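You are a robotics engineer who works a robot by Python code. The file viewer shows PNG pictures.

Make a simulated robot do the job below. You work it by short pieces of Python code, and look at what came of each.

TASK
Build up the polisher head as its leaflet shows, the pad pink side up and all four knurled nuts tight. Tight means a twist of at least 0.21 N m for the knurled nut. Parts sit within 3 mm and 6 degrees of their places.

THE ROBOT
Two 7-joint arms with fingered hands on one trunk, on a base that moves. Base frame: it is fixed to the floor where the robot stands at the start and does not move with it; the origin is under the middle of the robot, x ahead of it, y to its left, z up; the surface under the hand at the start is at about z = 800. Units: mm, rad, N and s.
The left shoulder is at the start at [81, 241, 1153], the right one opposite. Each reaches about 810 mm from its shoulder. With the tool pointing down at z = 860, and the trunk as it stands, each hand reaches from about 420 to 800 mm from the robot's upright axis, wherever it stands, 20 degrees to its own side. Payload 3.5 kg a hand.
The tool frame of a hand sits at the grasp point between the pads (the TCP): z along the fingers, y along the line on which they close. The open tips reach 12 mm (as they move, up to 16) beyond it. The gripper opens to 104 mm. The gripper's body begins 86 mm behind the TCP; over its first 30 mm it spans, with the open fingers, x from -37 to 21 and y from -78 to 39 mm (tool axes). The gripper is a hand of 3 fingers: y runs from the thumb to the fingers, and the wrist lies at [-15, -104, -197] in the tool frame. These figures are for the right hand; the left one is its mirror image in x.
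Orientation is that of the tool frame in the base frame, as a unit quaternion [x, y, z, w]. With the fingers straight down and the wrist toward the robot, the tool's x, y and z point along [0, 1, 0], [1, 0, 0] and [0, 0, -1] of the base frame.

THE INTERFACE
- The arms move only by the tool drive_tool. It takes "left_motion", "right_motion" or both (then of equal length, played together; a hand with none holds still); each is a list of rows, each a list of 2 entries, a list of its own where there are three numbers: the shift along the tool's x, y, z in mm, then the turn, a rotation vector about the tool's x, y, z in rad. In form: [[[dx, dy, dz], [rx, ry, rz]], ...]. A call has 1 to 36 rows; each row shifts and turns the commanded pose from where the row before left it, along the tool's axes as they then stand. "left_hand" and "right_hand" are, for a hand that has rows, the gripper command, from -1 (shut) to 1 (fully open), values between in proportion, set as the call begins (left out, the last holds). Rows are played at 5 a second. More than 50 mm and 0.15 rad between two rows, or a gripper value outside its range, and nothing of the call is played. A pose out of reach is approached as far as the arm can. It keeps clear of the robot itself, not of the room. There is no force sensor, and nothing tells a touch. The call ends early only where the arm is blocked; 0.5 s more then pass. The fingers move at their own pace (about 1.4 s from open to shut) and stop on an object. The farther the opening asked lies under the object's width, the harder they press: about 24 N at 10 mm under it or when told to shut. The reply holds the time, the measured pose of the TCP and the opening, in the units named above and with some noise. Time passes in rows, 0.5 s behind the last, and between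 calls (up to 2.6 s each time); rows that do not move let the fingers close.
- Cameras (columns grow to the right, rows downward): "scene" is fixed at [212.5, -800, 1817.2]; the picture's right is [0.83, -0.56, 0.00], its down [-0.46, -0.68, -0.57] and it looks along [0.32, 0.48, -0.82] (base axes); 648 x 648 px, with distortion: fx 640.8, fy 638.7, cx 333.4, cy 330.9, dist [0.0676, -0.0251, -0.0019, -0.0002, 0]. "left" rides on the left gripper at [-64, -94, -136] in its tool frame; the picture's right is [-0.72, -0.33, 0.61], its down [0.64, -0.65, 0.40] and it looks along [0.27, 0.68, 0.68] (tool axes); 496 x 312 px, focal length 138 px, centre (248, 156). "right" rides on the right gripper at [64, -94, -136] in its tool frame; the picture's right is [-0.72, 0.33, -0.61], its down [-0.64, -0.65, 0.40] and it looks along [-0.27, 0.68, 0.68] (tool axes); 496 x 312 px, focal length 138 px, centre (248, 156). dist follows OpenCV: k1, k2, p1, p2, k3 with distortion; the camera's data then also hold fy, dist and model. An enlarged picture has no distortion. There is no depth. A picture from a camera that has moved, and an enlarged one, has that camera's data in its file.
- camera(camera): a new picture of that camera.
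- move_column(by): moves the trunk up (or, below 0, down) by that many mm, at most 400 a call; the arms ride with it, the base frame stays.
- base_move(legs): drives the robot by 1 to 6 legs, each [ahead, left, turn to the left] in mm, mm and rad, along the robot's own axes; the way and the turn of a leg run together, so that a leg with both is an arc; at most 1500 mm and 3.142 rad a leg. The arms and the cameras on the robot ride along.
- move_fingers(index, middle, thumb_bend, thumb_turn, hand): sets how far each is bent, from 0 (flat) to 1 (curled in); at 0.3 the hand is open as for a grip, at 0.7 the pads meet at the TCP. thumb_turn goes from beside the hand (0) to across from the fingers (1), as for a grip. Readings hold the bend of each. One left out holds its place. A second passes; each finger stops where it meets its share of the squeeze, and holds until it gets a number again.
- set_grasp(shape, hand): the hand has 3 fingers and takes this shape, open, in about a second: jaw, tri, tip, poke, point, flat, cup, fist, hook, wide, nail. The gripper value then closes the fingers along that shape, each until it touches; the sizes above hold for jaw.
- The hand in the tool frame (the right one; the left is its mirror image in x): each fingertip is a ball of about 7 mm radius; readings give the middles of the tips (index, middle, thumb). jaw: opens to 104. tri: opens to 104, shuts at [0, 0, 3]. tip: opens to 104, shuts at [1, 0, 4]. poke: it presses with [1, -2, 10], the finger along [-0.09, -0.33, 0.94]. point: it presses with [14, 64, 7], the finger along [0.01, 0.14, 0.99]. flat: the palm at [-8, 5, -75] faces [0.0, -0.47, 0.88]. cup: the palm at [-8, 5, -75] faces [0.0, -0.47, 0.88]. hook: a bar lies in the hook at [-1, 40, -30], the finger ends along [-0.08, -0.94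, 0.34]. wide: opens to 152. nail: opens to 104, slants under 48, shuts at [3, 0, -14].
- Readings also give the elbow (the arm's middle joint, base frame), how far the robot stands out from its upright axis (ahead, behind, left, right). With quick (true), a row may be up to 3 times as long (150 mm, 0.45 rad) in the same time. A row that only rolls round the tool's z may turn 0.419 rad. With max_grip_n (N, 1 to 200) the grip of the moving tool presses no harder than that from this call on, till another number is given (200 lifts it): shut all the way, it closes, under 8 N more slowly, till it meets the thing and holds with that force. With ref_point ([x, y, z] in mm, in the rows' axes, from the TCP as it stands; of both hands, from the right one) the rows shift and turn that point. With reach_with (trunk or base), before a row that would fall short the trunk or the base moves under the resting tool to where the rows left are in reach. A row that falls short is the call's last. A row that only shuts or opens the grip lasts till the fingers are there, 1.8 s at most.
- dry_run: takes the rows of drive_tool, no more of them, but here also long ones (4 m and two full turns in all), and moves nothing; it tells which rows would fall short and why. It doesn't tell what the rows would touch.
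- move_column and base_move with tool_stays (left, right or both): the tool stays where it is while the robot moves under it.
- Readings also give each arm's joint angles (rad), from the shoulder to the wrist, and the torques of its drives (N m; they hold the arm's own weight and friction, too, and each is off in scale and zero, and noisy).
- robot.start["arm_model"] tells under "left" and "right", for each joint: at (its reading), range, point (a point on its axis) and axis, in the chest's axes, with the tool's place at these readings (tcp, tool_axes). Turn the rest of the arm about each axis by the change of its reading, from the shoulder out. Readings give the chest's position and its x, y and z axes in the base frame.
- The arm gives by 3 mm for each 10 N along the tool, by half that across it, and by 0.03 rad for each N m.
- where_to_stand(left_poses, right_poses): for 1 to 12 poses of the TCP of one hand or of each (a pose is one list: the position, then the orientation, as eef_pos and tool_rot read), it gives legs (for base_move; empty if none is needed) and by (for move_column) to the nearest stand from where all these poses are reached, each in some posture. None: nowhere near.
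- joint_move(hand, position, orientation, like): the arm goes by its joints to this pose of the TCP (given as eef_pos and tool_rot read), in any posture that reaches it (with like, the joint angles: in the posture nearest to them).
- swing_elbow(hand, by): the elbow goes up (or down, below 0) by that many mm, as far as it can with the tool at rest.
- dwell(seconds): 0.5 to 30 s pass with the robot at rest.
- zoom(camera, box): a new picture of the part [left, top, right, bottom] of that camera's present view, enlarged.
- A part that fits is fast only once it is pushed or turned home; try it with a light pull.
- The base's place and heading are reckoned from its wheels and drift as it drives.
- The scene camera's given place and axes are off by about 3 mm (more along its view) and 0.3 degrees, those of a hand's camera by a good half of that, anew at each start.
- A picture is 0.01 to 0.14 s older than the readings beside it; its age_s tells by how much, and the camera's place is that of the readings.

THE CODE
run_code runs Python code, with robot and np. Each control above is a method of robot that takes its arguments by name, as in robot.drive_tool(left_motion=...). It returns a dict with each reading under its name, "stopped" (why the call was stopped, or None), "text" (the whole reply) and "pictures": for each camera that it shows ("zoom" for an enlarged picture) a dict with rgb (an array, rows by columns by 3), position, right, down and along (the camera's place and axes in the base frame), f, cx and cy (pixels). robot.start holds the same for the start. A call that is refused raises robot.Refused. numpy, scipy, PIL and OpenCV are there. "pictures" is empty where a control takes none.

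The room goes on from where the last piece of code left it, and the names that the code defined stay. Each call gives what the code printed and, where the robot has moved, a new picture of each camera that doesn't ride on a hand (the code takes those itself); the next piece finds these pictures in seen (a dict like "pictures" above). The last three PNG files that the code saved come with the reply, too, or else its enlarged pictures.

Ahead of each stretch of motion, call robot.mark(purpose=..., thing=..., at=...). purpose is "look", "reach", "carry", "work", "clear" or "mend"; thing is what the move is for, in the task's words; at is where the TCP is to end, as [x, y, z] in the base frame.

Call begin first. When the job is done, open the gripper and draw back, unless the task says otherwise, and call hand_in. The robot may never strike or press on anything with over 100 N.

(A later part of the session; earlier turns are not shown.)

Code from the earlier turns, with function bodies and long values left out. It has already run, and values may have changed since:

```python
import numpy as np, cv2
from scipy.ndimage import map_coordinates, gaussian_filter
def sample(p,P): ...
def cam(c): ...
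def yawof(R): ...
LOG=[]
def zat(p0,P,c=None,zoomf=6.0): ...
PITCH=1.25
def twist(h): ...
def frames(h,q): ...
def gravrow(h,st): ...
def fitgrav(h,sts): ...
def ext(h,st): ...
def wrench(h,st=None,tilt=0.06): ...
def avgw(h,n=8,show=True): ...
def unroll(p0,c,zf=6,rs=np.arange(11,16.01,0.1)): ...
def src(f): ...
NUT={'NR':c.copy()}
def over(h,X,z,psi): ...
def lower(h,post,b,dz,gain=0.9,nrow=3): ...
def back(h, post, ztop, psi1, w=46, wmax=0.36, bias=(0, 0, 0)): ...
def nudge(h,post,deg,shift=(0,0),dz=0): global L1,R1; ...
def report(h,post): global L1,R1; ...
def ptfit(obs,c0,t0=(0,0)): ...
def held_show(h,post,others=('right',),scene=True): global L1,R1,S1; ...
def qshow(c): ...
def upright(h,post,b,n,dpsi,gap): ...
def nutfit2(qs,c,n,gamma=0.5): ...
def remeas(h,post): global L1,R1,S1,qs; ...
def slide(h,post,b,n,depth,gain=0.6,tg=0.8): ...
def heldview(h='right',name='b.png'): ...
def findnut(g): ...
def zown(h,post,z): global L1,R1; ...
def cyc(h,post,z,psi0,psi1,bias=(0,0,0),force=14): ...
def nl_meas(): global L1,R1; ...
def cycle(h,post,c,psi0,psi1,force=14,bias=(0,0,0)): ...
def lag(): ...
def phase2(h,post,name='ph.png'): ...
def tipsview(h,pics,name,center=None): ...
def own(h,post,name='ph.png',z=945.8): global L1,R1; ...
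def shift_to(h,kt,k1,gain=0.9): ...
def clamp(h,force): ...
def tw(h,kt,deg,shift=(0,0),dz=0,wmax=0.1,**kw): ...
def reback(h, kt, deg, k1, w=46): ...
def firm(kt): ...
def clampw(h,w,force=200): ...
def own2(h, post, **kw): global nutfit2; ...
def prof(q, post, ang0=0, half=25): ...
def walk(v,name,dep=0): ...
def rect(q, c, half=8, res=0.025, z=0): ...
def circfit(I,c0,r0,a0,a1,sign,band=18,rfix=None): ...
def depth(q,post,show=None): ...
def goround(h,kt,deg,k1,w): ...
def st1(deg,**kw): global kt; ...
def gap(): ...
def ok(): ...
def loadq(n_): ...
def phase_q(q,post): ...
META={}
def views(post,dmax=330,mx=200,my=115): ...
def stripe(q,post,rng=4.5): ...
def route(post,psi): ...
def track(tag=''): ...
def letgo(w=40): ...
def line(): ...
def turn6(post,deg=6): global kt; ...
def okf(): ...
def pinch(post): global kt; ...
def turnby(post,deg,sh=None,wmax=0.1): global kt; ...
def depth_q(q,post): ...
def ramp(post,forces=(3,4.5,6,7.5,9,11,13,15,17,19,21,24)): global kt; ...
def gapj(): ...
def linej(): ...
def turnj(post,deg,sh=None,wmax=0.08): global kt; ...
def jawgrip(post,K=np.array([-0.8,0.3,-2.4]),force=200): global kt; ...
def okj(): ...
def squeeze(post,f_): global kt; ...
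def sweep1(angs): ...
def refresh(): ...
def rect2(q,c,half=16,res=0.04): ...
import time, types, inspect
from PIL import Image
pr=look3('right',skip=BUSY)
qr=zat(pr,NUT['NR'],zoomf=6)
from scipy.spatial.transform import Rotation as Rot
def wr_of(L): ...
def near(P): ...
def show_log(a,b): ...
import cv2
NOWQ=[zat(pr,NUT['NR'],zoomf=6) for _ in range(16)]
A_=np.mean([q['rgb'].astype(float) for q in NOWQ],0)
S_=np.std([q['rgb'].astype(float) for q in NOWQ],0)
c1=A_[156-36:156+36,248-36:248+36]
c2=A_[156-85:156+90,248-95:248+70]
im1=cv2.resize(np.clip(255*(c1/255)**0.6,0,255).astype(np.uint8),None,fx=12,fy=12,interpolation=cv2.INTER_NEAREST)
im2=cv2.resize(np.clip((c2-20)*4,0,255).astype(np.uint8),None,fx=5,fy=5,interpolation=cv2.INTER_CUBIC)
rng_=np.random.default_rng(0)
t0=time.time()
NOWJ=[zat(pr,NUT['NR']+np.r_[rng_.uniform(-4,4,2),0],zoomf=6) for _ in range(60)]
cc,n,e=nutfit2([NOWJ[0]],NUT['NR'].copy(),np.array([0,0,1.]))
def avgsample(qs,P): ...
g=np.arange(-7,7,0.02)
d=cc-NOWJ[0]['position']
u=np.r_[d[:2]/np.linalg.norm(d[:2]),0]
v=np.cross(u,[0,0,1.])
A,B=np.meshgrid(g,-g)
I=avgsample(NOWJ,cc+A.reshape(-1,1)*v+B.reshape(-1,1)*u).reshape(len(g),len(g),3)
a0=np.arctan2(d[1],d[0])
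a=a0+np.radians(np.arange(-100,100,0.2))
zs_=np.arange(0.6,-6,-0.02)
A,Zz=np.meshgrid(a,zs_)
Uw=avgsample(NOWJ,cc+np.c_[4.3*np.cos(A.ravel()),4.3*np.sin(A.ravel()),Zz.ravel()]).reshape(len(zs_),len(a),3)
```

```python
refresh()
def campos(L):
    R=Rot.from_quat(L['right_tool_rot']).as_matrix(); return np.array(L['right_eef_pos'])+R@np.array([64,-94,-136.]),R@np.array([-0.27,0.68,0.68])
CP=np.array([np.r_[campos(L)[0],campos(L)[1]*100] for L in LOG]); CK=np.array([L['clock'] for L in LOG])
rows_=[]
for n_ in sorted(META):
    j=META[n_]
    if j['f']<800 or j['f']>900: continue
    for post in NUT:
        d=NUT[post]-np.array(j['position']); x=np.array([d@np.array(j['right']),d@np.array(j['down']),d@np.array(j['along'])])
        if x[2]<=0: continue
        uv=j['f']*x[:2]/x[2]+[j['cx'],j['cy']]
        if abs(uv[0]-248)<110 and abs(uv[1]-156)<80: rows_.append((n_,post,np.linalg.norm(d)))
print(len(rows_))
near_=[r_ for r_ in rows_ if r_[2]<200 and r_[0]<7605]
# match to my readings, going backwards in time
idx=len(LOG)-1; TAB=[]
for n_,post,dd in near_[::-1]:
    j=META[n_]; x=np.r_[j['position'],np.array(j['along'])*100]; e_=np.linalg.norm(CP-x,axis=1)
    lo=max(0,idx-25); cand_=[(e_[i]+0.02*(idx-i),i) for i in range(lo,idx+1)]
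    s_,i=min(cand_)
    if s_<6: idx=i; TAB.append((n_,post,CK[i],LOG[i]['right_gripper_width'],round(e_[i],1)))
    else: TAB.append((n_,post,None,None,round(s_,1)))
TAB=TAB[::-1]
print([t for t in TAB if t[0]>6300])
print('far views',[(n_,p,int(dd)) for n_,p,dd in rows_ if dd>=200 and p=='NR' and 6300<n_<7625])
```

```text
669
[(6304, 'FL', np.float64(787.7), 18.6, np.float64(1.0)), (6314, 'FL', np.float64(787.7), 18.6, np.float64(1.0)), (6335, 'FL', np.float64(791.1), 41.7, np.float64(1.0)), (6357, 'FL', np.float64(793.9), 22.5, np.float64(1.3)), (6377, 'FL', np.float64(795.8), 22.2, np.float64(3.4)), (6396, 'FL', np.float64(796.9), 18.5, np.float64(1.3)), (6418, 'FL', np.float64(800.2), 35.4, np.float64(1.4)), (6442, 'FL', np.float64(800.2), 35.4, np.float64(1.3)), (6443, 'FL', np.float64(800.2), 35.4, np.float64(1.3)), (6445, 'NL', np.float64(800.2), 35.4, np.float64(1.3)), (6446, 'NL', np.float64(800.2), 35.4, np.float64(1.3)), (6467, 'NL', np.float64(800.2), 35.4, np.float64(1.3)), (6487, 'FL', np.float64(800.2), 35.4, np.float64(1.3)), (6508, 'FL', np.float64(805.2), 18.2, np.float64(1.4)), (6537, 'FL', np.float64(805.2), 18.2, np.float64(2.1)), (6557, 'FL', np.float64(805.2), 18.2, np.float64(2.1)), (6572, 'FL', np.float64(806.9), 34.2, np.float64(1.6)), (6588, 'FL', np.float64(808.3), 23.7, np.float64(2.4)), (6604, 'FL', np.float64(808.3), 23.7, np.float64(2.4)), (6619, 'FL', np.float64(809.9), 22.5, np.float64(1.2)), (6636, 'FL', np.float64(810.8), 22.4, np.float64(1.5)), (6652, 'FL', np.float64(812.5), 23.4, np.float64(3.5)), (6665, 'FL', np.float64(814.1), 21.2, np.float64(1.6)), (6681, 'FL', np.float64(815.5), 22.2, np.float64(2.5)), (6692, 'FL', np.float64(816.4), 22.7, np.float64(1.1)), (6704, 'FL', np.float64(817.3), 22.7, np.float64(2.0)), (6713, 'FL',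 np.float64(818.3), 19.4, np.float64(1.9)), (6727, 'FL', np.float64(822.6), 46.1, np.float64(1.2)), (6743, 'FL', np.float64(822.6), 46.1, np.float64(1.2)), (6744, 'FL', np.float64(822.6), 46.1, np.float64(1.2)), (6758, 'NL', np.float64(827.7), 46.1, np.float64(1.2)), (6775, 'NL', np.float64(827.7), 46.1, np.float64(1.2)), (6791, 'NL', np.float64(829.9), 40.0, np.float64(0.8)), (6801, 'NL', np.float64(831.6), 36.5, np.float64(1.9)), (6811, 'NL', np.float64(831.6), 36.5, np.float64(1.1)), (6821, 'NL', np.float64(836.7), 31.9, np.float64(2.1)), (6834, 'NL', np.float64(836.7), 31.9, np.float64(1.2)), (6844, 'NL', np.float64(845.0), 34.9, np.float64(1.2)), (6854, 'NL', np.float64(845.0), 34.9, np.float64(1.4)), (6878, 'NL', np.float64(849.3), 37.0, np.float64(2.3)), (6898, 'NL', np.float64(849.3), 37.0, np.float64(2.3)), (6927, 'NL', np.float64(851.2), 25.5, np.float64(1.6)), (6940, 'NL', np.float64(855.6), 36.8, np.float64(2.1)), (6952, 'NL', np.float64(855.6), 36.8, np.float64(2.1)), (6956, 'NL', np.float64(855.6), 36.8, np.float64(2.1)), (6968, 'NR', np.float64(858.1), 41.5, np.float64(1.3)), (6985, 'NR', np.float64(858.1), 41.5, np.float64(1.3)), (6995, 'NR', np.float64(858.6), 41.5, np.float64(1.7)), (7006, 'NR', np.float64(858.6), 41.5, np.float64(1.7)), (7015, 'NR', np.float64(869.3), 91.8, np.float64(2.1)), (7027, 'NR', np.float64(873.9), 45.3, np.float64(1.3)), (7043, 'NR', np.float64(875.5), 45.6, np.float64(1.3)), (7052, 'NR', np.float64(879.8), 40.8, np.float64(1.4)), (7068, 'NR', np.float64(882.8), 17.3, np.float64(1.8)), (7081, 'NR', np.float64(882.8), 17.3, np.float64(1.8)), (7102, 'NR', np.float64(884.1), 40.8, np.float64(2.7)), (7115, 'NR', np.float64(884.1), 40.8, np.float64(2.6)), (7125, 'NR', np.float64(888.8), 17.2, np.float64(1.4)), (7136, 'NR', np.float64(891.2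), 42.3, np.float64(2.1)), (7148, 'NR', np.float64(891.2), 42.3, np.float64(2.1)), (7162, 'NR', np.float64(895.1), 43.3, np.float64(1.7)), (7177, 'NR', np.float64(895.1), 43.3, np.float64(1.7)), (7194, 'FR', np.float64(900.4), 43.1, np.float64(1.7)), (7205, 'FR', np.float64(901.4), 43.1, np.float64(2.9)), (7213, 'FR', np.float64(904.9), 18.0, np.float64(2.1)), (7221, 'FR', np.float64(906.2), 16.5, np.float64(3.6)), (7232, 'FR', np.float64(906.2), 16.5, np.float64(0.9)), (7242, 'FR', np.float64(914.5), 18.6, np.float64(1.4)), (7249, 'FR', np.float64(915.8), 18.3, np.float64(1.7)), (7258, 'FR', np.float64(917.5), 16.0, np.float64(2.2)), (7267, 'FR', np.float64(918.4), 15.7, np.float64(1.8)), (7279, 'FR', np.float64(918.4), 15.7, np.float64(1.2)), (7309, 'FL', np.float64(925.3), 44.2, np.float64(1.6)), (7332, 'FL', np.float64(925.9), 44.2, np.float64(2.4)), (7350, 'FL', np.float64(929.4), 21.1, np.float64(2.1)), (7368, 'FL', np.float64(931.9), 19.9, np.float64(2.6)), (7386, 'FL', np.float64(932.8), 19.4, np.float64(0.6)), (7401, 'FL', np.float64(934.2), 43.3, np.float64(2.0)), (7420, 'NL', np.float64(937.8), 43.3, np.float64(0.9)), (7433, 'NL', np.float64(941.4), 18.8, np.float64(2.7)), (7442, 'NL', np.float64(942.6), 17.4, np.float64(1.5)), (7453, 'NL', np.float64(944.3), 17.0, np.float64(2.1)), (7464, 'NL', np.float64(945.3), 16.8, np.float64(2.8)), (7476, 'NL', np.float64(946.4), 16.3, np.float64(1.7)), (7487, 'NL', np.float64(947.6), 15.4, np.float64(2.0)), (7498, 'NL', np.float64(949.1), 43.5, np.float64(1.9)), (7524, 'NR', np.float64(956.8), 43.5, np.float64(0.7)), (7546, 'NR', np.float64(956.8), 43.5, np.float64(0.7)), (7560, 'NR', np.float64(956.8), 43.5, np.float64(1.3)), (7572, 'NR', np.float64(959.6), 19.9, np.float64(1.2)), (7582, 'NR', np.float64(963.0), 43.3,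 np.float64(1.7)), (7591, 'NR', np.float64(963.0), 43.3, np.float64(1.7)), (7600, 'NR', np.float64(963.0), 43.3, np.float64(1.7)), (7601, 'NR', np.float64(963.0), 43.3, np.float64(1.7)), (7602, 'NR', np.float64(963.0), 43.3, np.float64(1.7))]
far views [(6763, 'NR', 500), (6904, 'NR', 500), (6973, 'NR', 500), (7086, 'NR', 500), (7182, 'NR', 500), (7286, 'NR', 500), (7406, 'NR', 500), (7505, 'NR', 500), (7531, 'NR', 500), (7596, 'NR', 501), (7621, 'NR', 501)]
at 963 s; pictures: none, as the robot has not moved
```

```python
from scipy.special import ndtr
from scipy.optimize import least_squares
def Rof(q): 
    M=np.c_[q['right'],q['down'],q['along']]; u_,s_,vt=np.linalg.svd(M); return u_@vt
# mount correction, from the raw and the fitted pose of the present view
refresh(); last=sorted(META)[-40:]; Rraw=Rot.from_matrix([Rof({k:np.array(v) for k,v in META[n].items()}) for n in last]).mean().as_matrix(); praw=np.mean([META[n]['position'] for n in last],0)
print('raw scatter',np.std([META[n]['position'] for n in last],0),np.degrees(np.std([Rot.from_matrix(Rraw.T@Rof({k:np.array(v) for k,v in META[n].items()})).as_rotvec() for n in last],0)))
dRm=Rraw.T@Rof(qr); dpm=Rraw.T@(qr['position']-praw); print(np.degrees(Rot.from_matrix(dRm).as_rotvec()),dpm)
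def ldq(n_):
    q=loadq(n_); R=Rof(q); q['position']=q['position']+R@dpm; R=R@dRm; q['right'],q['down'],q['along']=R.T; return q
def rays(q,uv):
    return np.c_[(uv[:,0]-q['cx'])/q['f'],(uv[:,1]-q['cy'])/q['f'],np.ones(len(uv))]@Rof(q).T
def onplane(q,uv,z):
    d=rays(q,uv); return q['position'][:2]+d[:,:2]*((z-q['position'][2])/d[:,2])[:,None]
def prj(q,P):
    x=(np.atleast_2d(P)-q['position'])@Rof(q); return q['f']*x[:,:2]/x[:,2:]+[q['cx'],q['cy']]
def sdc(q,uv,c,r):
    p=onplane(q,uv,c[2])-c[:2]; rho=np.linalg.norm(p,axis=1)
    gx=np.linalg.norm(onplane(q,uv+[.05,0],c[2])-c[:2],axis=1)-rho; gy=np.linalg.norm(onplane(q,uv+[0,.05],c[2])-c[:2],axis=1)-rho
    return (r-rho)/np.maximum(np.hypot(gx,gy)/.05,1e-3),np.arctan2(p[:,1],p[:,0])
RB,RP,ZT=4.3,3.0,945.8
def lens_init(q,post,rng=5):
    G=q['rgb'].astype(float).mean(2); c0=NUT[post].copy(); c0[2]=ZT; d=c0-q['position']; a0=np.arctan2(d[1],d[0]); best=None
    A=a0+np.radians(np.arange(-90,91,15.)); Bq=a0+np.pi+np.radians(np.arange(-25,26,12.5)); ring=lambda A,r,z:np.c_[r*np.cos(A),r*np.sin(A),0*A+z]
    sets=[ring(A,RP-0.6,-2.6),ring(A,RP+0.6,-2.6),ring(Bq,RB-0.6,0),ring(Bq,RB+0.6,0),ring(A[2:-2],RB+0.7,0),ring(A[2:-2],RB-0.6,0)]
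    xs=np.arange(-rng,rng+.01,0.25); X,Y=np.meshgrid(xs,xs); C=c0+np.c_[X.ravel(),Y.ravel(),0*X.ravel()]; val=[]
    for s_ in sets:
        uv=prj(q,(C[:,None]+s_[None]).reshape(-1,3)); val.append(map_coordinates(np.sqrt(G),[uv[:,1],uv[:,0]],order=1,mode='nearest').reshape(len(C),-1))
    sc=np.clip(val[0]-val[1],-9,5).mean(1)+0.6*np.clip(val[2]-val[3],-9,4).mean(1)+np.clip(val[4]-val[5],-9,2).mean(1)
    return C[np.argmax(sc)],sc.max()
def lensfit(q,post,c=None,psf=(0.55,0.6,1.2),fitpsf=False,ret=False,hw=3.0,m=2.0):
    G=q['rgb'].astype(float).mean(2)
    if c is None: c,s0=lens_init(q,post)
    d=c-q['position']; a0=np.arctan2(d[1],d[0]); u=np.r_[np.cos(a0),np.sin(a0),0]; v=np.cross(u,[0,0,1.]); x=np.r_[0,0,2.6,0,0,0,psf]
    uc=prj(q,c)[0]; n=int(q['f']/np.linalg.norm(d)*9)+4; X,Y=np.meshgrid(np.arange(int(uc[0])-n,int(uc[0])+n),np.arange(int(uc[1])-n,int(uc[1])+n)); uv=np.c_[X.ravel(),Y.ravel()].astype(float)
    geo=lambda x:(c+x[0]*u+x[1]*v,c+x[0]*u+(x[1]+x[3])*v-[0,0,x[2]])
    for it in range(3):
        cb,cp=geo(x); sb,ab=sdc(q,uv,cb,RB); sp,ap=sdc(q,uv,cp,RP); ab=(ab-a0+np.pi)%(2*np.pi)-np.pi; ap=(ap-a0+np.pi)%(2*np.pi)-np.pi
        S=[(sp>m)&(abs(sb)<hw),(sb>m)&(abs(sp)<hw),(sp<-hw)&(abs(sb)<hw)&(abs(ab)<1.5)]; ang=[(ab[S[0]])%(2*np.pi)-np.pi,ap[S[1]],ab[S[2]]]; UV=[uv[s_] for s_ in S]; Y_=[G[w[:,1].astype(int),w[:,0].astype(int)] for w in UV]
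        def res(y,full=False):
            xx=y if fitpsf else np.r_[y,psf]; cb,cp=geo(xx); o=[]; lv=[]
            for k,(cc_,r_,b_,deg) in enumerate(((cb,RB,xx[4],1),(cp,RP,xx[4],3),(cb,RB,xx[5],4))):
                s_=sdc(q,UV[k],cc_,r_)[0]+b_; E=(1+xx[7])*ndtr(s_/xx[6])-xx[7]*ndtr(s_/xx[8]); Vn=np.vander(ang[k],deg+1); Ab=np.c_[Vn*E[:,None],Vn*(1-E)[:,None]]
                co=np.linalg.lstsq(Ab,Y_[k],rcond=None)[0]; o.append(Ab@co-Y_[k]); lv.append((co[deg],co[-1]))
            return (o,lv) if full else np.concatenate(o)
        s=least_squares(res,x if fitpsf else x[:6],diff_step=None,x_scale=0.1); x=s.x if fitpsf else np.r_[s.x,psf]
    o,lv=res(s.x,True); J=s.jac; cov=np.linalg.pinv(J.T@J)*np.mean(s.fun**2)
    return dict(d=x[2],sd=np.sqrt(cov[2,2]),ox=x[3],b=x[4],b2=x[5],el=np.degrees(np.arcsin(-d[2]/np.linalg.norm(d))),az=np.degrees(a0),rms=np.sqrt(np.mean(s.fun**2)),lv=np.round([lv[0][0],lv[0][1],lv[1][1]]),psf=x[6:],c=geo(x)[0])
def lp(tag,o): print(tag,'d %.3f±%.3f ox %.3f b %.2f b2 %.2f el %.1f az %.0f rms %.1f'%(o['d'],o['sd'],o['ox'],o['b'],o['b2'],o['el'],o['az'],o['rms']),o['lv'])
qa=dict(NOWQ[0]); qa['rgb']=A_
t0=time.time(); o=lensfit(qa,'NR',fitpsf=True); lp('avg',o); print(o['psf'],time.time()-t0); PSF=tuple(o['psf'])
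for q in NOWQ[:4]: lp('one',lensfit(q,'NR',psf=PSF))
```

```text
raw scatter [0.00000000e+00 1.70530257e-13 6.82121026e-13] [5.64980006e-30 7.06225008e-30 5.64980006e-30]
[-0.09008676 -0.09854674  0.00840559] [1.589092   2.2165223  0.99071159]
avg d 2.675±0.021 ox 0.018 b 0.16 b2 0.33 el 49.5 az 68 rms 7.3 [123. 104.  76.]
[ 0.43206918  3.01642844 -0.43209788] 1.479475975036621
one d 2.675±0.021 ox 0.018 b 0.16 b2 0.34 el 49.5 az 68 rms 6.9 [116.  97.  71.]
one d 2.678±0.021 ox 0.020 b 0.17 b2 0.34 el 49.5 az 68 rms 7.0 [117.  98.  72.]
one d 2.669±0.021 ox 0.020 b 0.16 b2 0.34 el 49.5 az 68 rms 7.3 [124. 104.  76.]
one d 2.676±0.021 ox 0.016 b 0.17 b2 0.33 el 49.5 az 68 rms 7.5 [127. 107.  78.]
at 963 s; pictures: none, as the robot has not moved
```

```python
import matplotlib
matplotlib.use('Agg'); import matplotlib.pyplot as plt
```

```text
Traceback (most recent call last):
  File "code409", line 1, in <module>
    import matplotlib
ModuleNotFoundError: No module named 'matplotlib'
at 963 s; pictures: none, as the robot has not moved
```

```python
o=lensfit(qa,'NR',psf=(0.45,0.0,1.2)); c_=o['c']; G=qa['rgb'].mean(2); uc=prj(qa,c_)[0]; X,Y=np.meshgrid(np.arange(int(uc[0])-35,int(uc[0])+35),np.arange(int(uc[1])-35,int(uc[1])+35)); uv=np.c_[X.ravel(),Y.ravel()].astype(float)
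sb,ab=sdc(qa,uv,c_,RB); sp,ap=sdc(qa,uv,c_-[0,0,o['d']],RP); g_=G[Y.ravel(),X.ravel()]
for nm,s_,mk in (('near',sb,sp>2),('post',sp,sb>2)):
    print(nm,[ (round(a,1),int(g_[mk&(abs(s_-a)<0.13)].mean()),int(g_[mk&(abs(s_-a)<0.13)].std())) for a in np.arange(-3,3.1,0.25) if (mk&(abs(s_-a)<0.13)).sum()>0])
for ps_ in ((0.45,0,1.2),(0.5,0.3,1.0),(0.5,0.5,1.0),(0.55,0.8,1.0),(0.55,0.5,1.3),(0.5,0.3,1.5),(0.6,1.2,0.9)):
    lp(str(ps_),lensfit(qa,'NR',c=c_,psf=ps_))
```

```text
near [(np.float64(-1.2), 47, 2), (np.float64(-1.0), 50, 4), (np.float64(-0.8), 63, 3), (np.float64(-0.5), 72, 0), (np.float64(-0.2), 92, 11), (np.float64(0.0), 137, 6), (np.float64(0.2), 163, 9), (np.float64(0.5), 188, 11), (np.float64(0.8), 192, 2), (np.float64(1.0), 187, 2), (np.float64(1.2), 187, 6), (np.float64(1.5), 178, 7), (np.float64(1.8), 180, 3), (np.float64(2.0), 180, 3), (np.float64(2.2), 175, 5), (np.float64(2.5), 174, 6), (np.float64(2.8), 177, 3), (np.float64(3.0), 177, 3)]
post [(np.float64(-3.0), 15, 7), (np.float64(-2.8), 11, 2), (np.float64(-2.5), 10, 2), (np.float64(-2.2), 12, 6), (np.float64(-2.0), 8, 3), (np.float64(-1.8), 6, 4), (np.float64(-1.5), 3, 2), (np.float64(-1.2), 5, 3), (np.float64(-1.0), 19, 7), (np.float64(-0.8), 41, 13), (np.float64(-0.5), 55, 10), (np.float64(-0.2), 72, 9), (np.float64(0.0), 99, 15), (np.float64(0.2), 156, 17), (np.float64(0.5), 169, 18), (np.float64(0.8), 179, 10), (np.float64(1.0), 176, 9), (np.float64(1.2), 175, 10), (np.float64(1.5), 169, 6), (np.float64(1.8), 173, 9), (np.float64(2.0), 166, 8), (np.float64(2.2), 164, 7), (np.float64(2.5), 166, 6), (np.float64(2.8), 165, 8), (np.float64(3.0), 165, 8)]
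(0.45, 0, 1.2) d 2.674±0.021 ox 0.019 b 0.17 b2 0.33 el 49.3 az 67 rms 7.3 [182.  43.   7.]
(0.5, 0.3, 1.0) d 2.671±0.019 ox 0.020 b 0.16 b2 0.33 el 49.3 az 67 rms 6.9 [181.  46.   9.]
(0.5, 0.5, 1.0) d 2.673±0.018 ox 0.020 b 0.15 b2 0.32 el 49.3 az 67 rms 6.9 [180.  51.  11.]
(0.55, 0.8, 1.0) d 2.673±0.018 ox 0.021 b 0.16 b2 0.32 el 49.3 az 67 rms 6.8 [179.  53.  12.]
(0.55, 0.5, 1.3) d 2.671±0.018 ox 0.020 b 0.17 b2 0.32 el 49.3 az 67 rms 6.7 [178.  50.  13.]
(0.5, 0.3, 1.5) d 2.671±0.019 ox 0.020 b 0.16 b2 0.32 el 49.3 az 67 rms 6.8 [178.  50.  12.]
(0.6, 1.2, 0.9) d 2.672±0.018 ox 0.021 b 0.16 b2 0.32 el 49.3 az 67 rms 6.7 [179.  50.  11.]
at 963 s; pictures: none, as the robot has not moved
```

```python
PSF=(0.55,0.5,1.3); RES={}; t0=time.time()
for n_,post,ck,w_,e_ in TAB:
    if n_<6940: continue
    try:
        o=lensfit(ldq(n_),post,psf=PSF); RES[n_]=o; lp('%d %s %s w%s'%(n_,post,ck,w_),o)
    except Exception as e: print(n_,'fail',str(e)[:50])
print(time.time()-t0)
```

```text
6940 NL 855.6 w36.8 d 2.663±0.040 ox 0.008 b -0.10 b2 0.74 el 50.0 az 83 rms 4.4 [65. 15.  6.]
6952 NL 855.6 w36.8 d 2.665±0.038 ox 0.007 b -0.09 b2 0.68 el 50.0 az 84 rms 4.5 [69. 15.  7.]
6956 NL 855.6 w36.8 d 2.660±0.040 ox -0.003 b -0.10 b2 0.67 el 50.1 az 83 rms 4.5 [69. 16.  7.]
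6968 NR 858.1 w41.5 d 2.576±0.035 ox 0.013 b -0.20 b2 0.63 el 49.9 az 78 rms 4.7 [74. 17.  7.]
6985 NR 858.1 w41.5 d 2.595±0.037 ox -0.001 b -0.16 b2 0.65 el 49.9 az 78 rms 4.6 [72. 16.  7.]
6995 NR 858.6 w41.5 d 2.680±0.041 ox -0.009 b 0.02 b2 0.68 el 49.9 az 78 rms 4.4 [67. 14.  7.]
7006 NR 858.6 w41.5 d 2.658±0.044 ox 0.031 b 0.01 b2 0.74 el 50.0 az 78 rms 4.9 [72. 16.  6.]
7015 NR 869.3 w91.8 d 2.624±0.026 ox 0.010 b 0.10 b2 0.46 el 53.6 az 78 rms 4.9 [111. -16.   8.]
7027 NR 873.9 w45.3 d 2.841±0.023 ox -0.018 b 0.41 b2 0.16 el 50.1 az 107 rms 10.4 [250.  90.  51.]
7043 NR 875.5 w45.6 d 2.729±0.020 ox 0.002 b 0.36 b2 0.32 el 49.8 az 106 rms 9.3 [249. 103.  57.]
7052 NR 879.8 w40.8 d 2.838±0.021 ox 0.008 b 0.45 b2 0.29 el 49.8 az 95 rms 10.0 [251.  65.  33.]
7068 NR 882.8 w17.3 d 2.819±0.073 ox -0.032 b -0.25 b2 0.77 el 49.6 az -169 rms 4.0 [50. 18.  6.]
7081 NR 882.8 w17.3 d 2.974±0.072 ox 0.199 b -0.02 b2 -0.28 el 49.6 az -169 rms 3.9 [49. 16.  6.]
7102 NR 884.1 w40.8 d 2.931±0.081 ox -0.029 b -0.15 b2 0.73 el 50.1 az -169 rms 3.7 [44. 15.  5.]
7115 NR 884.1 w40.8 d 2.991±0.075 ox -0.007 b -0.04 b2 0.81 el 50.0 az -169 rms 4.0 [50. 16.  6.]
7125 NR 888.8 w17.2 d 2.508±0.035 ox 0.057 b -0.29 b2 0.57 el 50.2 az 131 rms 9.3 [143.  35.   6.]
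7136 NR 891.2 w42.3 d 2.815±0.023 ox -0.050 b 0.23 b2 0.19 el 49.8 az 120 rms 11.5 [250.  66.  19.]
7148 NR 891.2 w42.3 d 2.894±0.026 ox -0.035 b 0.34 b2 0.16 el 49.8 az 120 rms 12.5 [251.  69.  20.]
7162 NR 895.1 w43.3 d 3.089±0.078 ox 0.000 b 0.12 b2 0.65 el 49.5 az -170 rms 3.9 [49. 18.  6.]
7177 NR 895.1 w43.3 d 2.991±0.069 ox -0.004 b -0.03 b2 0.71 el 49.5 az -170 rms 3.9 [50. 19.  6.]
7194 FR 900.4 w43.1 d 2.608±0.018 ox -0.017 b 0.11 b2 0.29 el 49.7 az 65 rms 9.3 [232.  51.  14.]
7205 FR 901.4 w43.1 d 2.513±0.016 ox -0.001 b 0.07 b2 0.16 el 50.0 az 66 rms 8.4 [220.  40.  14.]
7213 FR 904.9 w18.0 d 2.481±0.020 ox 0.047 b 0.15 b2 0.55 el 49.6 az 55 rms 7.6 [176.  20.  11.]
7221 FR 906.2 w16.5 d 2.605±0.026 ox 0.015 b -0.01 b2 0.29 el 49.5 az 45 rms 5.2 [102.  26.   5.]
7232 FR 906.2 w16.5 d 2.623±0.027 ox 0.008 b 0.02 b2 0.37 el 49.9 az 46 rms 4.6 [85. 20.  4.]
7242 FR 914.5 w18.6 d 2.600±0.028 ox 0.017 b 0.13 b2 0.22 el 49.8 az 45 rms 4.5 [84. 18.  3.]
7249 FR 915.8 w18.3 d 2.680±0.029 ox 0.023 b 0.20 b2 0.08 el 49.5 az 34 rms 4.3 [75. 16.  3.]
7258 FR 917.5 w16.0 d 2.457±0.022 ox 0.008 b -0.05 b2 0.41 el 49.8 az 26 rms 4.0 [84. 10.  4.]
7267 FR 918.4 w15.7 d 2.489±0.023 ox 0.063 b -0.02 b2 0.52 el 49.8 az 18 rms 3.2 [64.  7.  2.]
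7279 FR 918.4 w15.7 d 2.589±0.024 ox 0.011 b -0.07 b2 0.36 el 49.6 az 18 rms 3.6 [70. 14.  3.]
7309 FL 925.3 w44.2 d 2.583±0.030 ox 0.014 b -0.02 b2 0.47 el 49.4 az 47 rms 5.1 [96. 23.  4.]
7332 FL 925.9 w44.2 d 2.487±0.026 ox 0.064 b -0.07 b2 0.21 el 49.8 az 46 rms 6.1 [120.  27.   7.]
7350 FL 929.4 w21.1 d 2.526±0.023 ox 0.003 b 0.02 b2 0.23 el 49.8 az 33 rms 4.8 [101.  18.   5.]
7368 FL 931.9 w19.9 d 2.546±0.024 ox 0.005 b 0.06 b2 0.19 el 49.4 az 25 rms 4.8 [100.  22.   4.]
7386 FL 932.8 w19.4 d 2.480±0.024 ox 0.037 b 0.04 b2 0.42 el 49.6 az 19 rms 4.5 [88. 16.  4.]
7401 FL 934.2 w43.3 d 2.667±0.028 ox -0.005 b 0.05 b2 0.17 el 49.6 az 18 rms 5.1 [95. 22.  4.]
7420 NL 937.8 w43.3 d 2.672±0.021 ox 0.068 b -0.07 b2 0.35 el 50.3 az 72 rms 4.1 [84. 16.  5.]
7433 NL 941.4 w18.8 d 2.672±0.022 ox 0.046 b 0.12 b2 0.53 el 49.8 az 71 rms 4.8 [111.  25.   7.]
7442 NL 942.6 w17.4 d 2.694±0.019 ox 0.071 b 0.05 b2 0.37 el 49.9 az 59 rms 3.9 [88. 18.  6.]
7453 NL 944.3 w17.0 d 2.657±0.019 ox 0.013 b 0.12 b2 0.40 el 49.7 az 49 rms 4.8 [106.  20.   7.]
7464 NL 945.3 w16.8 d 2.642±0.019 ox 0.036 b 0.03 b2 0.26 el 49.9 az 39 rms 4.5 [101.  20.   6.]
7476 NL 946.4 w16.3 d 2.638±0.028 ox 0.061 b 0.18 b2 0.53 el 50.3 az 29 rms 4.6 [83. 13.  4.]
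7487 NL 947.6 w15.4 d 2.648±0.027 ox 0.086 b 0.04 b2 0.21 el 50.4 az 23 rms 4.2 [81. 18.  4.]
7498 NL 949.1 w43.5 d 2.836±0.032 ox 0.018 b 0.26 b2 0.14 el 50.3 az 23 rms 4.2 [75. 17.  3.]
7524 NR 956.8 w43.5 d 3.023±0.077 ox 0.019 b 0.02 b2 0.77 el 49.6 az -172 rms 4.1 [50. 18.  6.]
7546 NR 956.8 w43.5 d 3.010±0.081 ox -0.028 b 0.00 b2 0.81 el 49.7 az -172 rms 4.0 [50. 19.  6.]
7560 NR 956.8 w43.5 d 2.916±0.073 ox -0.028 b -0.17 b2 0.85 el 50.0 az -173 rms 4.3 [53. 18.  8.]
7572 NR 959.6 w19.9 d 3.063±0.081 ox 0.002 b 0.05 b2 0.90 el 50.1 az -173 rms 4.0 [48. 17.  6.]
7582 NR 963.0 w43.3 d 2.685±0.019 ox 0.021 b 0.20 b2 0.34 el 49.5 az 68 rms 6.7 [177.  49.  13.]
7591 NR 963.0 w43.3 d 2.670±0.018 ox 0.031 b 0.18 b2 0.34 el 49.5 az 68 rms 6.7 [179.  49.  13.]
7600 NR 963.0 w43.3 d 2.670±0.018 ox 0.020 b 0.17 b2 0.32 el 49.5 az 68 rms 6.3 [167.  46.  12.]
7601 NR 963.0 w43.3 d 2.673±0.015 ox 0.024 b 0.08 b2 0.31 el 49.5 az 68 rms 6.6 [195.  77.  14.]
7602 NR 963.0 w43.3 d 2.626±0.015 ox -0.007 b -0.00 b2 0.40 el 49.5 az 68 rms 7.0 [193.  76.  14.]
46.890801668167114
at 963 s; pictures: none, as the robot has not moved
```

```python
ps=cam('scene'); SQ={}; t0=time.time()
for post in NUT:
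    SQ[post]=[zat(ps,NUT[post]+np.r_[rng_.uniform(-8,8,2),0],zoomf=648/k) for k in list(range(108,132))]
print(time.time()-t0,[round(q['f']) for q in SQ['NR']])
ims=[]
for post in NUT:
    c=NUT[post]; d=c-ps['position']; u=np.r_[d[:2]/np.linalg.norm(d[:2]),0]; v=np.cross(u,[0,0,1.]); g=np.arange(-8,8,0.035); A,B=np.meshgrid(g,-g)
    I=avgsample(SQ[post],c+A.reshape(-1,1)*v+B.reshape(-1,1)*u).reshape(len(g),len(g),3); ims.append(np.clip(255*(I/255)**0.6,0,255).astype(np.uint8))
Image.fromarray(np.vstack([np.hstack(ims[:2]),np.hstack(ims[2:])])).save('a.png'); print(list(NUT))
```

```text
95.27878165245056 [3837, 3800, 3766, 3731, 3698, 3664, 3633, 3602, 3570, 3540, 3511, 3480, 3452, 3424, 3394, 3368, 3341, 3313, 3288, 3260, 3236, 3211, 3185, 3164]
['NR', 'FR', 'FL', 'NL']
at 963 s; pictures: a.png
```

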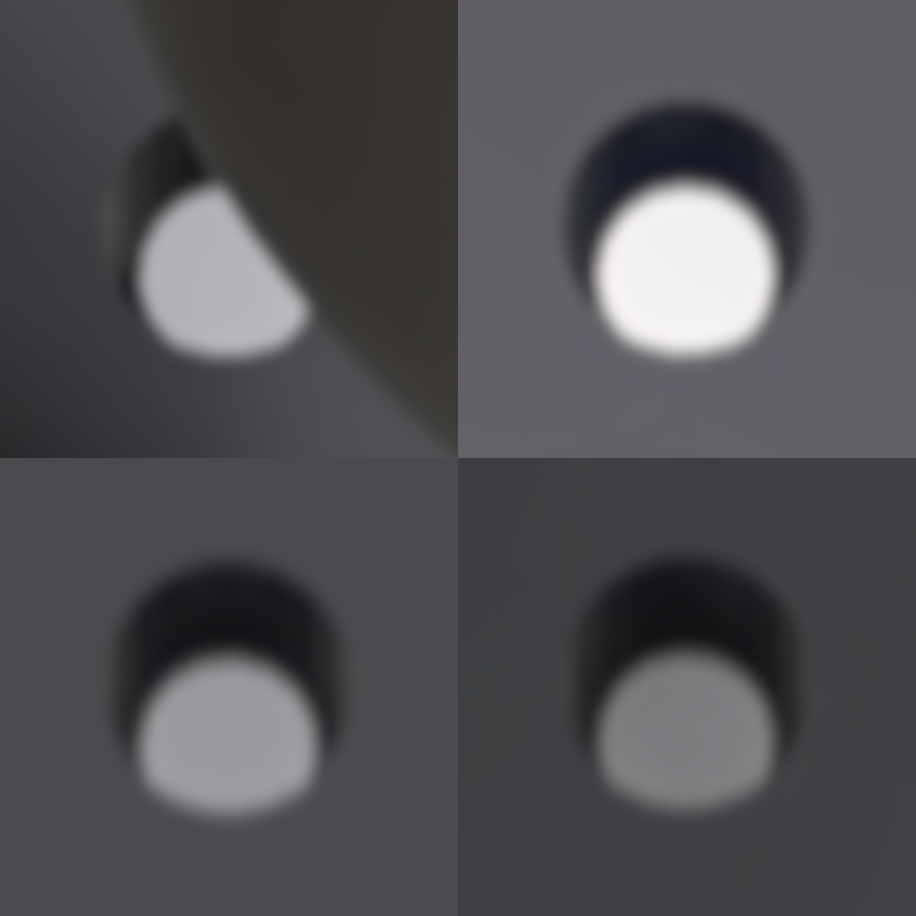

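```python
def virt(qs,c,half=9.,up=2.5):
    q0=qs[0]; f=q0['f']*up; x=(c-q0['position'])@Rof(q0); n=int(f/x[2]*half*1.25)+14
    V_=dict(position=q0['position'],right=q0['right'],down=q0['down'],along=q0['along'],f=f,cx=n-f*x[0]/x[2],cy=n-f*x[1]/x[2])
    X,Y=np.meshgrid(np.arange(2*n),np.arange(2*n)); xn=(X-V_['cx'])/f; yn=(Y-V_['cy'])/f; acc=0
    for q in qs: acc=acc+cv2.remap(q['rgb'].astype(np.float32),(q['f']*xn+q['cx']).astype(np.float32),(q['f']*yn+q['cy']).astype(np.float32),cv2.INTER_LANCZOS4)
    V_['rgb']=acc/len(qs); return V_
def lens2(q,post,c=None,hw=7.,m=5.,mask=None,gam=1.0,rp=3.0,rb=4.3,show=False):
    G=100*(np.clip(q['rgb'].astype(float),0,None).mean(2)/100)**gam
    if c is None: c,s0=lens_init(q,post,rng=2)
    d=c-q['position']; a0=np.arctan2(d[1],d[0]); u=np.r_[np.cos(a0),np.sin(a0),0]; v=np.cross(u,[0,0,1.]); x=np.r_[0,0,2.6,0,0,0,1.8,0.2]
    X,Y=np.meshgrid(np.arange(G.shape[1]),np.arange(G.shape[0])); uv=np.c_[X.ravel(),Y.ravel()].astype(float)
    if mask is not None: p=onplane(q,uv,c[2])-c[:2]; uv=uv[mask(p@v[:2],p@u[:2])]
    geo=lambda x:(c+x[0]*u+x[1]*v,c+x[0]*u+(x[1]+x[3])*v-[0,0,x[2]])
    for it in range(3):
        cb,cp=geo(x); sb,ab=sdc(q,uv,cb,rb); sp,ap=sdc(q,uv,cp,rp); ab=(ab-a0+np.pi)%(2*np.pi)-np.pi; ap=(ap-a0+np.pi)%(2*np.pi)-np.pi
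        S=[(sp>m)&(abs(sb)<hw),(sb>m)&(abs(sp)<hw),(sp<-hw)&(abs(sb)<hw)&(abs(ab)<1.5)]; ang=[(ab[S[0]])%(2*np.pi)-np.pi,ap[S[1]],ab[S[2]]]; UV=[uv[s_] for s_ in S]; Y_=[G[w[:,1].astype(int),w[:,0].astype(int)] for w in UV]
        def res(xx,full=False):
            cb,cp=geo(xx); o=[]; lv=[]
            for k,(cc_,r_,b_,deg) in enumerate(((cb,rb,xx[4],1),(cp,rp,xx[4],2),(cb,rb,xx[5],4))):
                s_=sdc(q,UV[k],cc_,r_)[0]+b_; E=(1+xx[7])*ndtr(s_/xx[6])-xx[7]*ndtr(s_/xx[6]/2.2); Vn=np.vander(ang[k],deg+1); Ab=np.c_[Vn*E[:,None],Vn*(1-E)[:,None]]
                co=np.linalg.lstsq(Ab,Y_[k],rcond=None)[0]; o.append((Ab@co-Y_[k])*(0.4 if k==2 else 1)); lv.append((co[deg],co[-1]))
            return (o,lv) if full else np.concatenate(o)
        s=least_squares(res,x,x_scale=0.1); x=s.x
    o,lv=res(s.x,True); J=s.jac; cov=np.linalg.pinv(J.T@J)*np.mean(s.fun**2)*6
    return dict(d=x[2],sd=np.sqrt(cov[2,2]),ox=x[3],b=x[4],b2=x[5],el=np.degrees(np.arcsin(-d[2]/np.linalg.norm(d))),az=np.degrees(a0),rms=np.sqrt(np.mean(s.fun**2)),lv=np.round([lv[0][0],lv[0][1],lv[1][1],x[6]*10,x[7]*10]),c=geo(x)[0])
mNR=lambda a,b: a<-1.0+(1.3-b)*0.66-0.1
t0=time.time()
for post in ('FR','FL','NL','NR'):
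    for nm,sub in (('all',SQ[post]),('even',SQ[post][::2]),('odd',SQ[post][1::2])):
        Vq=virt(sub,NUT[post]); lp(post+' '+nm,lens2(Vq,post,mask=mNR if post=='NR' else None,c=NUT[post]+[0,0,0] if post=='NR' else None))
    if post!='NR': lp(post+' masked',lens2(virt(SQ[post],NUT[post]),post,mask=mNR))
print(time.time()-t0)
RQ=[zat(pr,NUT['NR']+np.r_[rng_.uniform(-4,4,2),0],zoomf=496/k) for k in list(range(83,107))]; print([round(q['f']) for q in RQ])
for nm,sub in (('all',RQ),('even',RQ[::2]),('odd',RQ[1::2])): lp('right cam NR '+nm,lens2(virt(sub,NUT['NR']),'NR'))
```

```text
FR all d 2.525±0.030 ox -0.001 b 0.77 b2 0.69 el 57.1 az 50 rms 2.2 [219.  56.  34.  24.  12.]
FR even d 2.515±0.030 ox -0.002 b 0.76 b2 0.72 el 57.1 az 50 rms 2.1 [219.  53.  33.  24.  12.]
FR odd d 2.537±0.031 ox -0.001 b 0.78 b2 0.64 el 57.1 az 50 rms 2.4 [220.  65.  34.  24.  12.]
FR masked d 2.555±0.076 ox -0.143 b 1.03 b2 1.52 el 57.1 az 50 rms 2.2 [223.  56.  32.  23.  10.]
FL all d 2.577±0.014 ox 0.005 b 0.59 b2 0.48 el 50.7 az 55 rms 1.3 [106.  21.  17.  22.  13.]
FL even d 2.568±0.014 ox 0.002 b 0.59 b2 0.52 el 50.7 az 55 rms 1.3 [106.  18.  16.  22.  13.]
FL odd d 2.582±0.015 ox 0.007 b 0.56 b2 0.44 el 50.7 az 55 rms 1.3 [107.  26.  16.  22.  12.]
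FL masked d 2.601±0.059 ox -0.004 b 0.68 b2 0.10 el 50.7 az 55 rms 1.2 [107.  19.  15.  22.  12.]
NL all d 2.587±0.014 ox 0.012 b 0.44 b2 0.60 el 51.9 az 68 rms 1.0 [76. 17. 11. 21. 12.]
NL even d 2.588±0.015 ox -0.002 b 0.45 b2 0.58 el 51.9 az 68 rms 1.0 [76. 16. 11. 21. 12.]
NL odd d 2.587±0.016 ox 0.022 b 0.44 b2 0.62 el 51.9 az 68 rms 1.1 [75. 17. 11. 21. 11.]
NL masked d 2.640±0.058 ox -0.005 b 0.65 b2 -0.06 el 51.9 az 68 rms 0.9 [76. 14.  9. 20. 11.]
NR all d 3.688±0.069 ox 0.119 b 1.21 b2 -3.50 el 59.0 az 67 rms 1.3 [147. 163.   9.  21.  11.]
NR even d 3.532±0.070 ox -0.012 b 0.91 b2 -2.48 el 59.0 az 67 rms 1.4 [148. 165.  10.  21.  11.]
NR odd d 3.807±0.071 ox 0.265 b 1.41 b2 -4.57 el 59.0 az 67 rms 1.4 [147. 162.  10.  21.  11.]
18.471025705337524
[815, 815, 800, 785, 785, 771, 771, 758, 745, 745, 732, 720, 720, 708, 697, 697, 686, 686, 675, 664, 664, 654, 645, 645]
right cam NR all d 2.666±0.015 ox -0.016 b 0.56 b2 0.85 el 49.5 az 68 rms 4.5 [182.  39.   6.   5. -13.]
right cam NR even d 2.648±0.015 ox -0.009 b 0.51 b2 0.91 el 49.5 az 68 rms 4.6 [183.  39.   6.   5. -13.]
right cam NR odd d 2.684±0.015 ox -0.022 b 0.61 b2 0.79 el 49.5 az 68 rms 4.7 [181.  39.   6.   5. -13.]
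at 963 s; pictures: 7816_zoom.png, 7817_zoom.png, 7818_zoom.png
```

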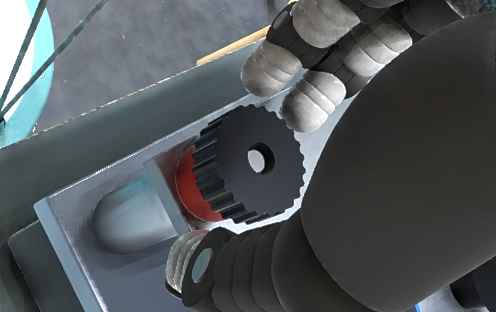

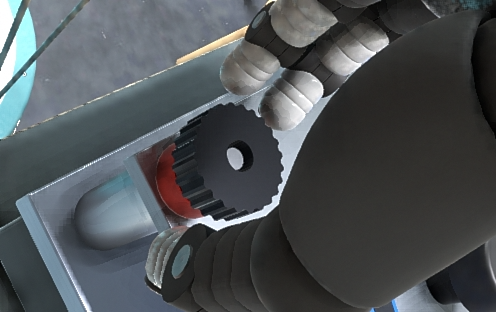

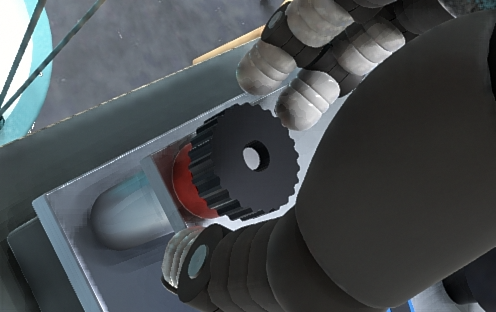

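```python
def lens3(q,post,c=None,hw=6.,m=4.5,mask=None,rp=3.0,rb=4.3,bprior=None,oxw=0,sig=2.0,name=None):
    G=q['rgb'].astype(float).mean(2)
    if c is None: c,s0=lens_init(q,post,rng=2)
    d=c-q['position']; a0=np.arctan2(d[1],d[0]); u=np.r_[np.cos(a0),np.sin(a0),0]; v=np.cross(u,[0,0,1.]); x=np.r_[0,0,2.6,0,0.5,0.5,sig,0.8]
    X,Y=np.meshgrid(np.arange(G.shape[1]),np.arange(G.shape[0])); uv=np.c_[X.ravel(),Y.ravel()].astype(float)
    if mask is not None: p=onplane(q,uv,ZT)-NUT[post][:2]; uv=uv[mask(p@v[:2],p@u[:2])]
    geo=lambda x:(c+x[0]*u+x[1]*v,c+x[0]*u+(x[1]+x[3])*v-[0,0,x[2]])
    for it in range(4):
        cb,cp=geo(x); sb,ab=sdc(q,uv,cb,rb); sp,ap=sdc(q,uv,cp,rp); ab=(ab-a0+np.pi)%(2*np.pi)-np.pi; ap=(ap-a0+np.pi)%(2*np.pi)-np.pi
        S=[(sp>m)&(abs(sb)<hw),(sb>m)&(abs(sp)<hw),(sp<-hw)&(abs(sb)<hw)&(abs(ab)<1.5)]; ang=[(ab[S[0]])%(2*np.pi)-np.pi,ap[S[1]],ab[S[2]]]; UV=[uv[s_] for s_ in S]; Y_=[G[w[:,1].astype(int),w[:,0].astype(int)] for w in UV]
        def res(xx,full=False):
            cb,cp=geo(xx); o=[]; lv=[]
            for k,(cc_,r_,b_,deg) in enumerate(((cb,rb,xx[4],1),(cp,rp,xx[4],1),(cb,rb,xx[5],2))):
                s_=sdc(q,UV[k],cc_,r_)[0]+b_; E=(1+xx[7])*ndtr(s_/xx[6])-xx[7]*ndtr(s_/xx[6]/1.6); Vn=np.vander(ang[k]-ang[k].mean(),deg+1); Ab=np.c_[Vn*E[:,None],Vn*(1-E)[:,None]]
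                co=np.linalg.lstsq(Ab,Y_[k],rcond=None)[0]; o.append((Ab@co-Y_[k])*(0.15 if k==2 else 1)); lv.append((co[deg],co[-1]))
            if full: return o,lv
            return np.concatenate(o+[[xx[3]*oxw,0 if bprior is None else (xx[4]-bprior)*3000]])
        s=least_squares(res,x,x_scale=0.1,bounds=([-3,-3,1,-1,-3,-3,0.8,0],[3,3,4,1,3,3,4,3])); x=s.x
    o,lv=res(s.x,True); J=s.jac; cov=np.linalg.pinv(J.T@J)*np.mean(s.fun**2)*6
    return dict(d=x[2],sd=np.sqrt(cov[2,2]),ox=x[3],b=x[4],b2=x[5],el=np.degrees(np.arcsin(-d[2]/np.linalg.norm(d))),az=np.degrees(a0),rms=np.sqrt(np.mean(s.fun**2)),lv=np.round([lv[0][0],lv[0][1],lv[1][1],x[6]*10,x[7]*10]),c=geo(x)[0])
VQ={p:virt(SQ[p],NUT[p]) for p in NUT}
for post in ('FR','FL','NL'):
    o=lens3(VQ[post],post); lp(post,o); print('   centre',(o['c']-NUT[post]).round(2)); lp(post+' masked',lens3(VQ[post],post,mask=mNR,bprior=o['b'],oxw=3e4))
for bp in (0.5,0.65,0.8): 
    o=lens3(VQ['NR'],'NR',c=NUT['NR']-[0,0,0.02],mask=mNR,bprior=bp,oxw=3e4); lp('NR b=%.2f'%bp,o)
lp('NR b free',lens3(VQ['NR'],'NR',c=o['c'],mask=mNR,oxw=3e4))
for nm,sub in (('all',RQ),('even',RQ[::2]),('odd',RQ[1::2])): lp('right cam NR '+nm,lens3(virt(sub,NUT['NR']),'NR',sig=1.4))
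```

```text
FR d 2.579±0.015 ox 0.002 b 0.82 b2 0.62 el 57.1 az 50 rms 2.2 [216.  69.  42.  27.  25.]
   centre [-0.04  0.27  0.  ]
FR masked d 2.569±0.018 ox 0.000 b 0.82 b2 0.38 el 57.1 az 50 rms 2.3 [219.  53.  39.  26.  21.]
FL d 2.675±0.014 ox 0.006 b 0.77 b2 0.33 el 50.7 az 55 rms 1.5 [105.  30.  21.  25.  26.]
   centre [-0.04  0.28  0.  ]
FL masked d 2.659±0.010 ox 0.000 b 0.77 b2 0.02 el 50.7 az 55 rms 1.1 [107.  33.  21.  24.  24.]
NL d 2.709±0.017 ox 0.015 b 0.70 b2 0.44 el 51.9 az 68 rms 1.3 [76. 20. 13. 23. 21.]
   centre [-0.02  0.4   0.  ]
NL masked d 2.675±0.010 ox 0.000 b 0.70 b2 -0.06 el 51.9 az 68 rms 0.7 [76. 23. 15. 23. 22.]
NR b=0.50 d 2.514±0.084 ox -0.000 b 0.50 b2 0.68 el 59.0 az 67 rms 2.0 [138.  11.  25.  23.  19.]
NR b=0.65 d 2.558±0.072 ox -0.000 b 0.65 b2 0.63 el 59.0 az 67 rms 1.8 [139.  16.  26.  23.  19.]
NR b=0.80 d 2.604±0.060 ox -0.000 b 0.80 b2 0.59 el 59.0 az 67 rms 1.7 [139.  23.  26.  23.  20.]
NR b free d 2.569±0.078 ox -0.000 b 0.69 b2 0.63 el 59.0 az 67 rms 1.8 [139.  19.  26.  23.  19.]
right cam NR all d 2.726±0.010 ox -0.021 b 0.70 b2 0.65 el 49.5 az 68 rms 3.7 [167.  60.  32.  22.  25.]
right cam NR even d 2.709±0.010 ox -0.016 b 0.67 b2 0.71 el 49.5 az 68 rms 4.0 [168.  59.  31.  21.  25.]
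right cam NR odd d 2.743±0.010 ox -0.028 b 0.74 b2 0.60 el 49.5 az 68 rms 3.9 [165.  61.  33.  22.  26.]
at 963 s; pictures: none, as the robot has not moved
```

```python
def showq(ns,name,box=(118,30,378,290),k=2.0,g=0.6):
    ims=[]
    for n_ in ns:
        I=loadq(n_)['rgb'][box[1]:box[3],box[0]:box[2]]; I=np.clip(255*(I/255.)**g,0,255).astype(np.uint8); I=cv2.resize(I,None,fx=k,fy=k,interpolation=cv2.INTER_CUBIC)
        cv2.putText(I,str(n_),(5,22),0,0.8,(255,255,0),2); ims.append(I)
    rows=[np.hstack(ims[i:i+3]) for i in range(0,len(ims),3)]
    Image.fromarray(np.vstack(rows)).save(name)
showq([6357,6396,6508,6704,6713,6537],'a.png')
showq([7125,7572,7476,7221,7267,7386],'b.png')
```

```text
at 963 s; pictures: a.png, b.png
```

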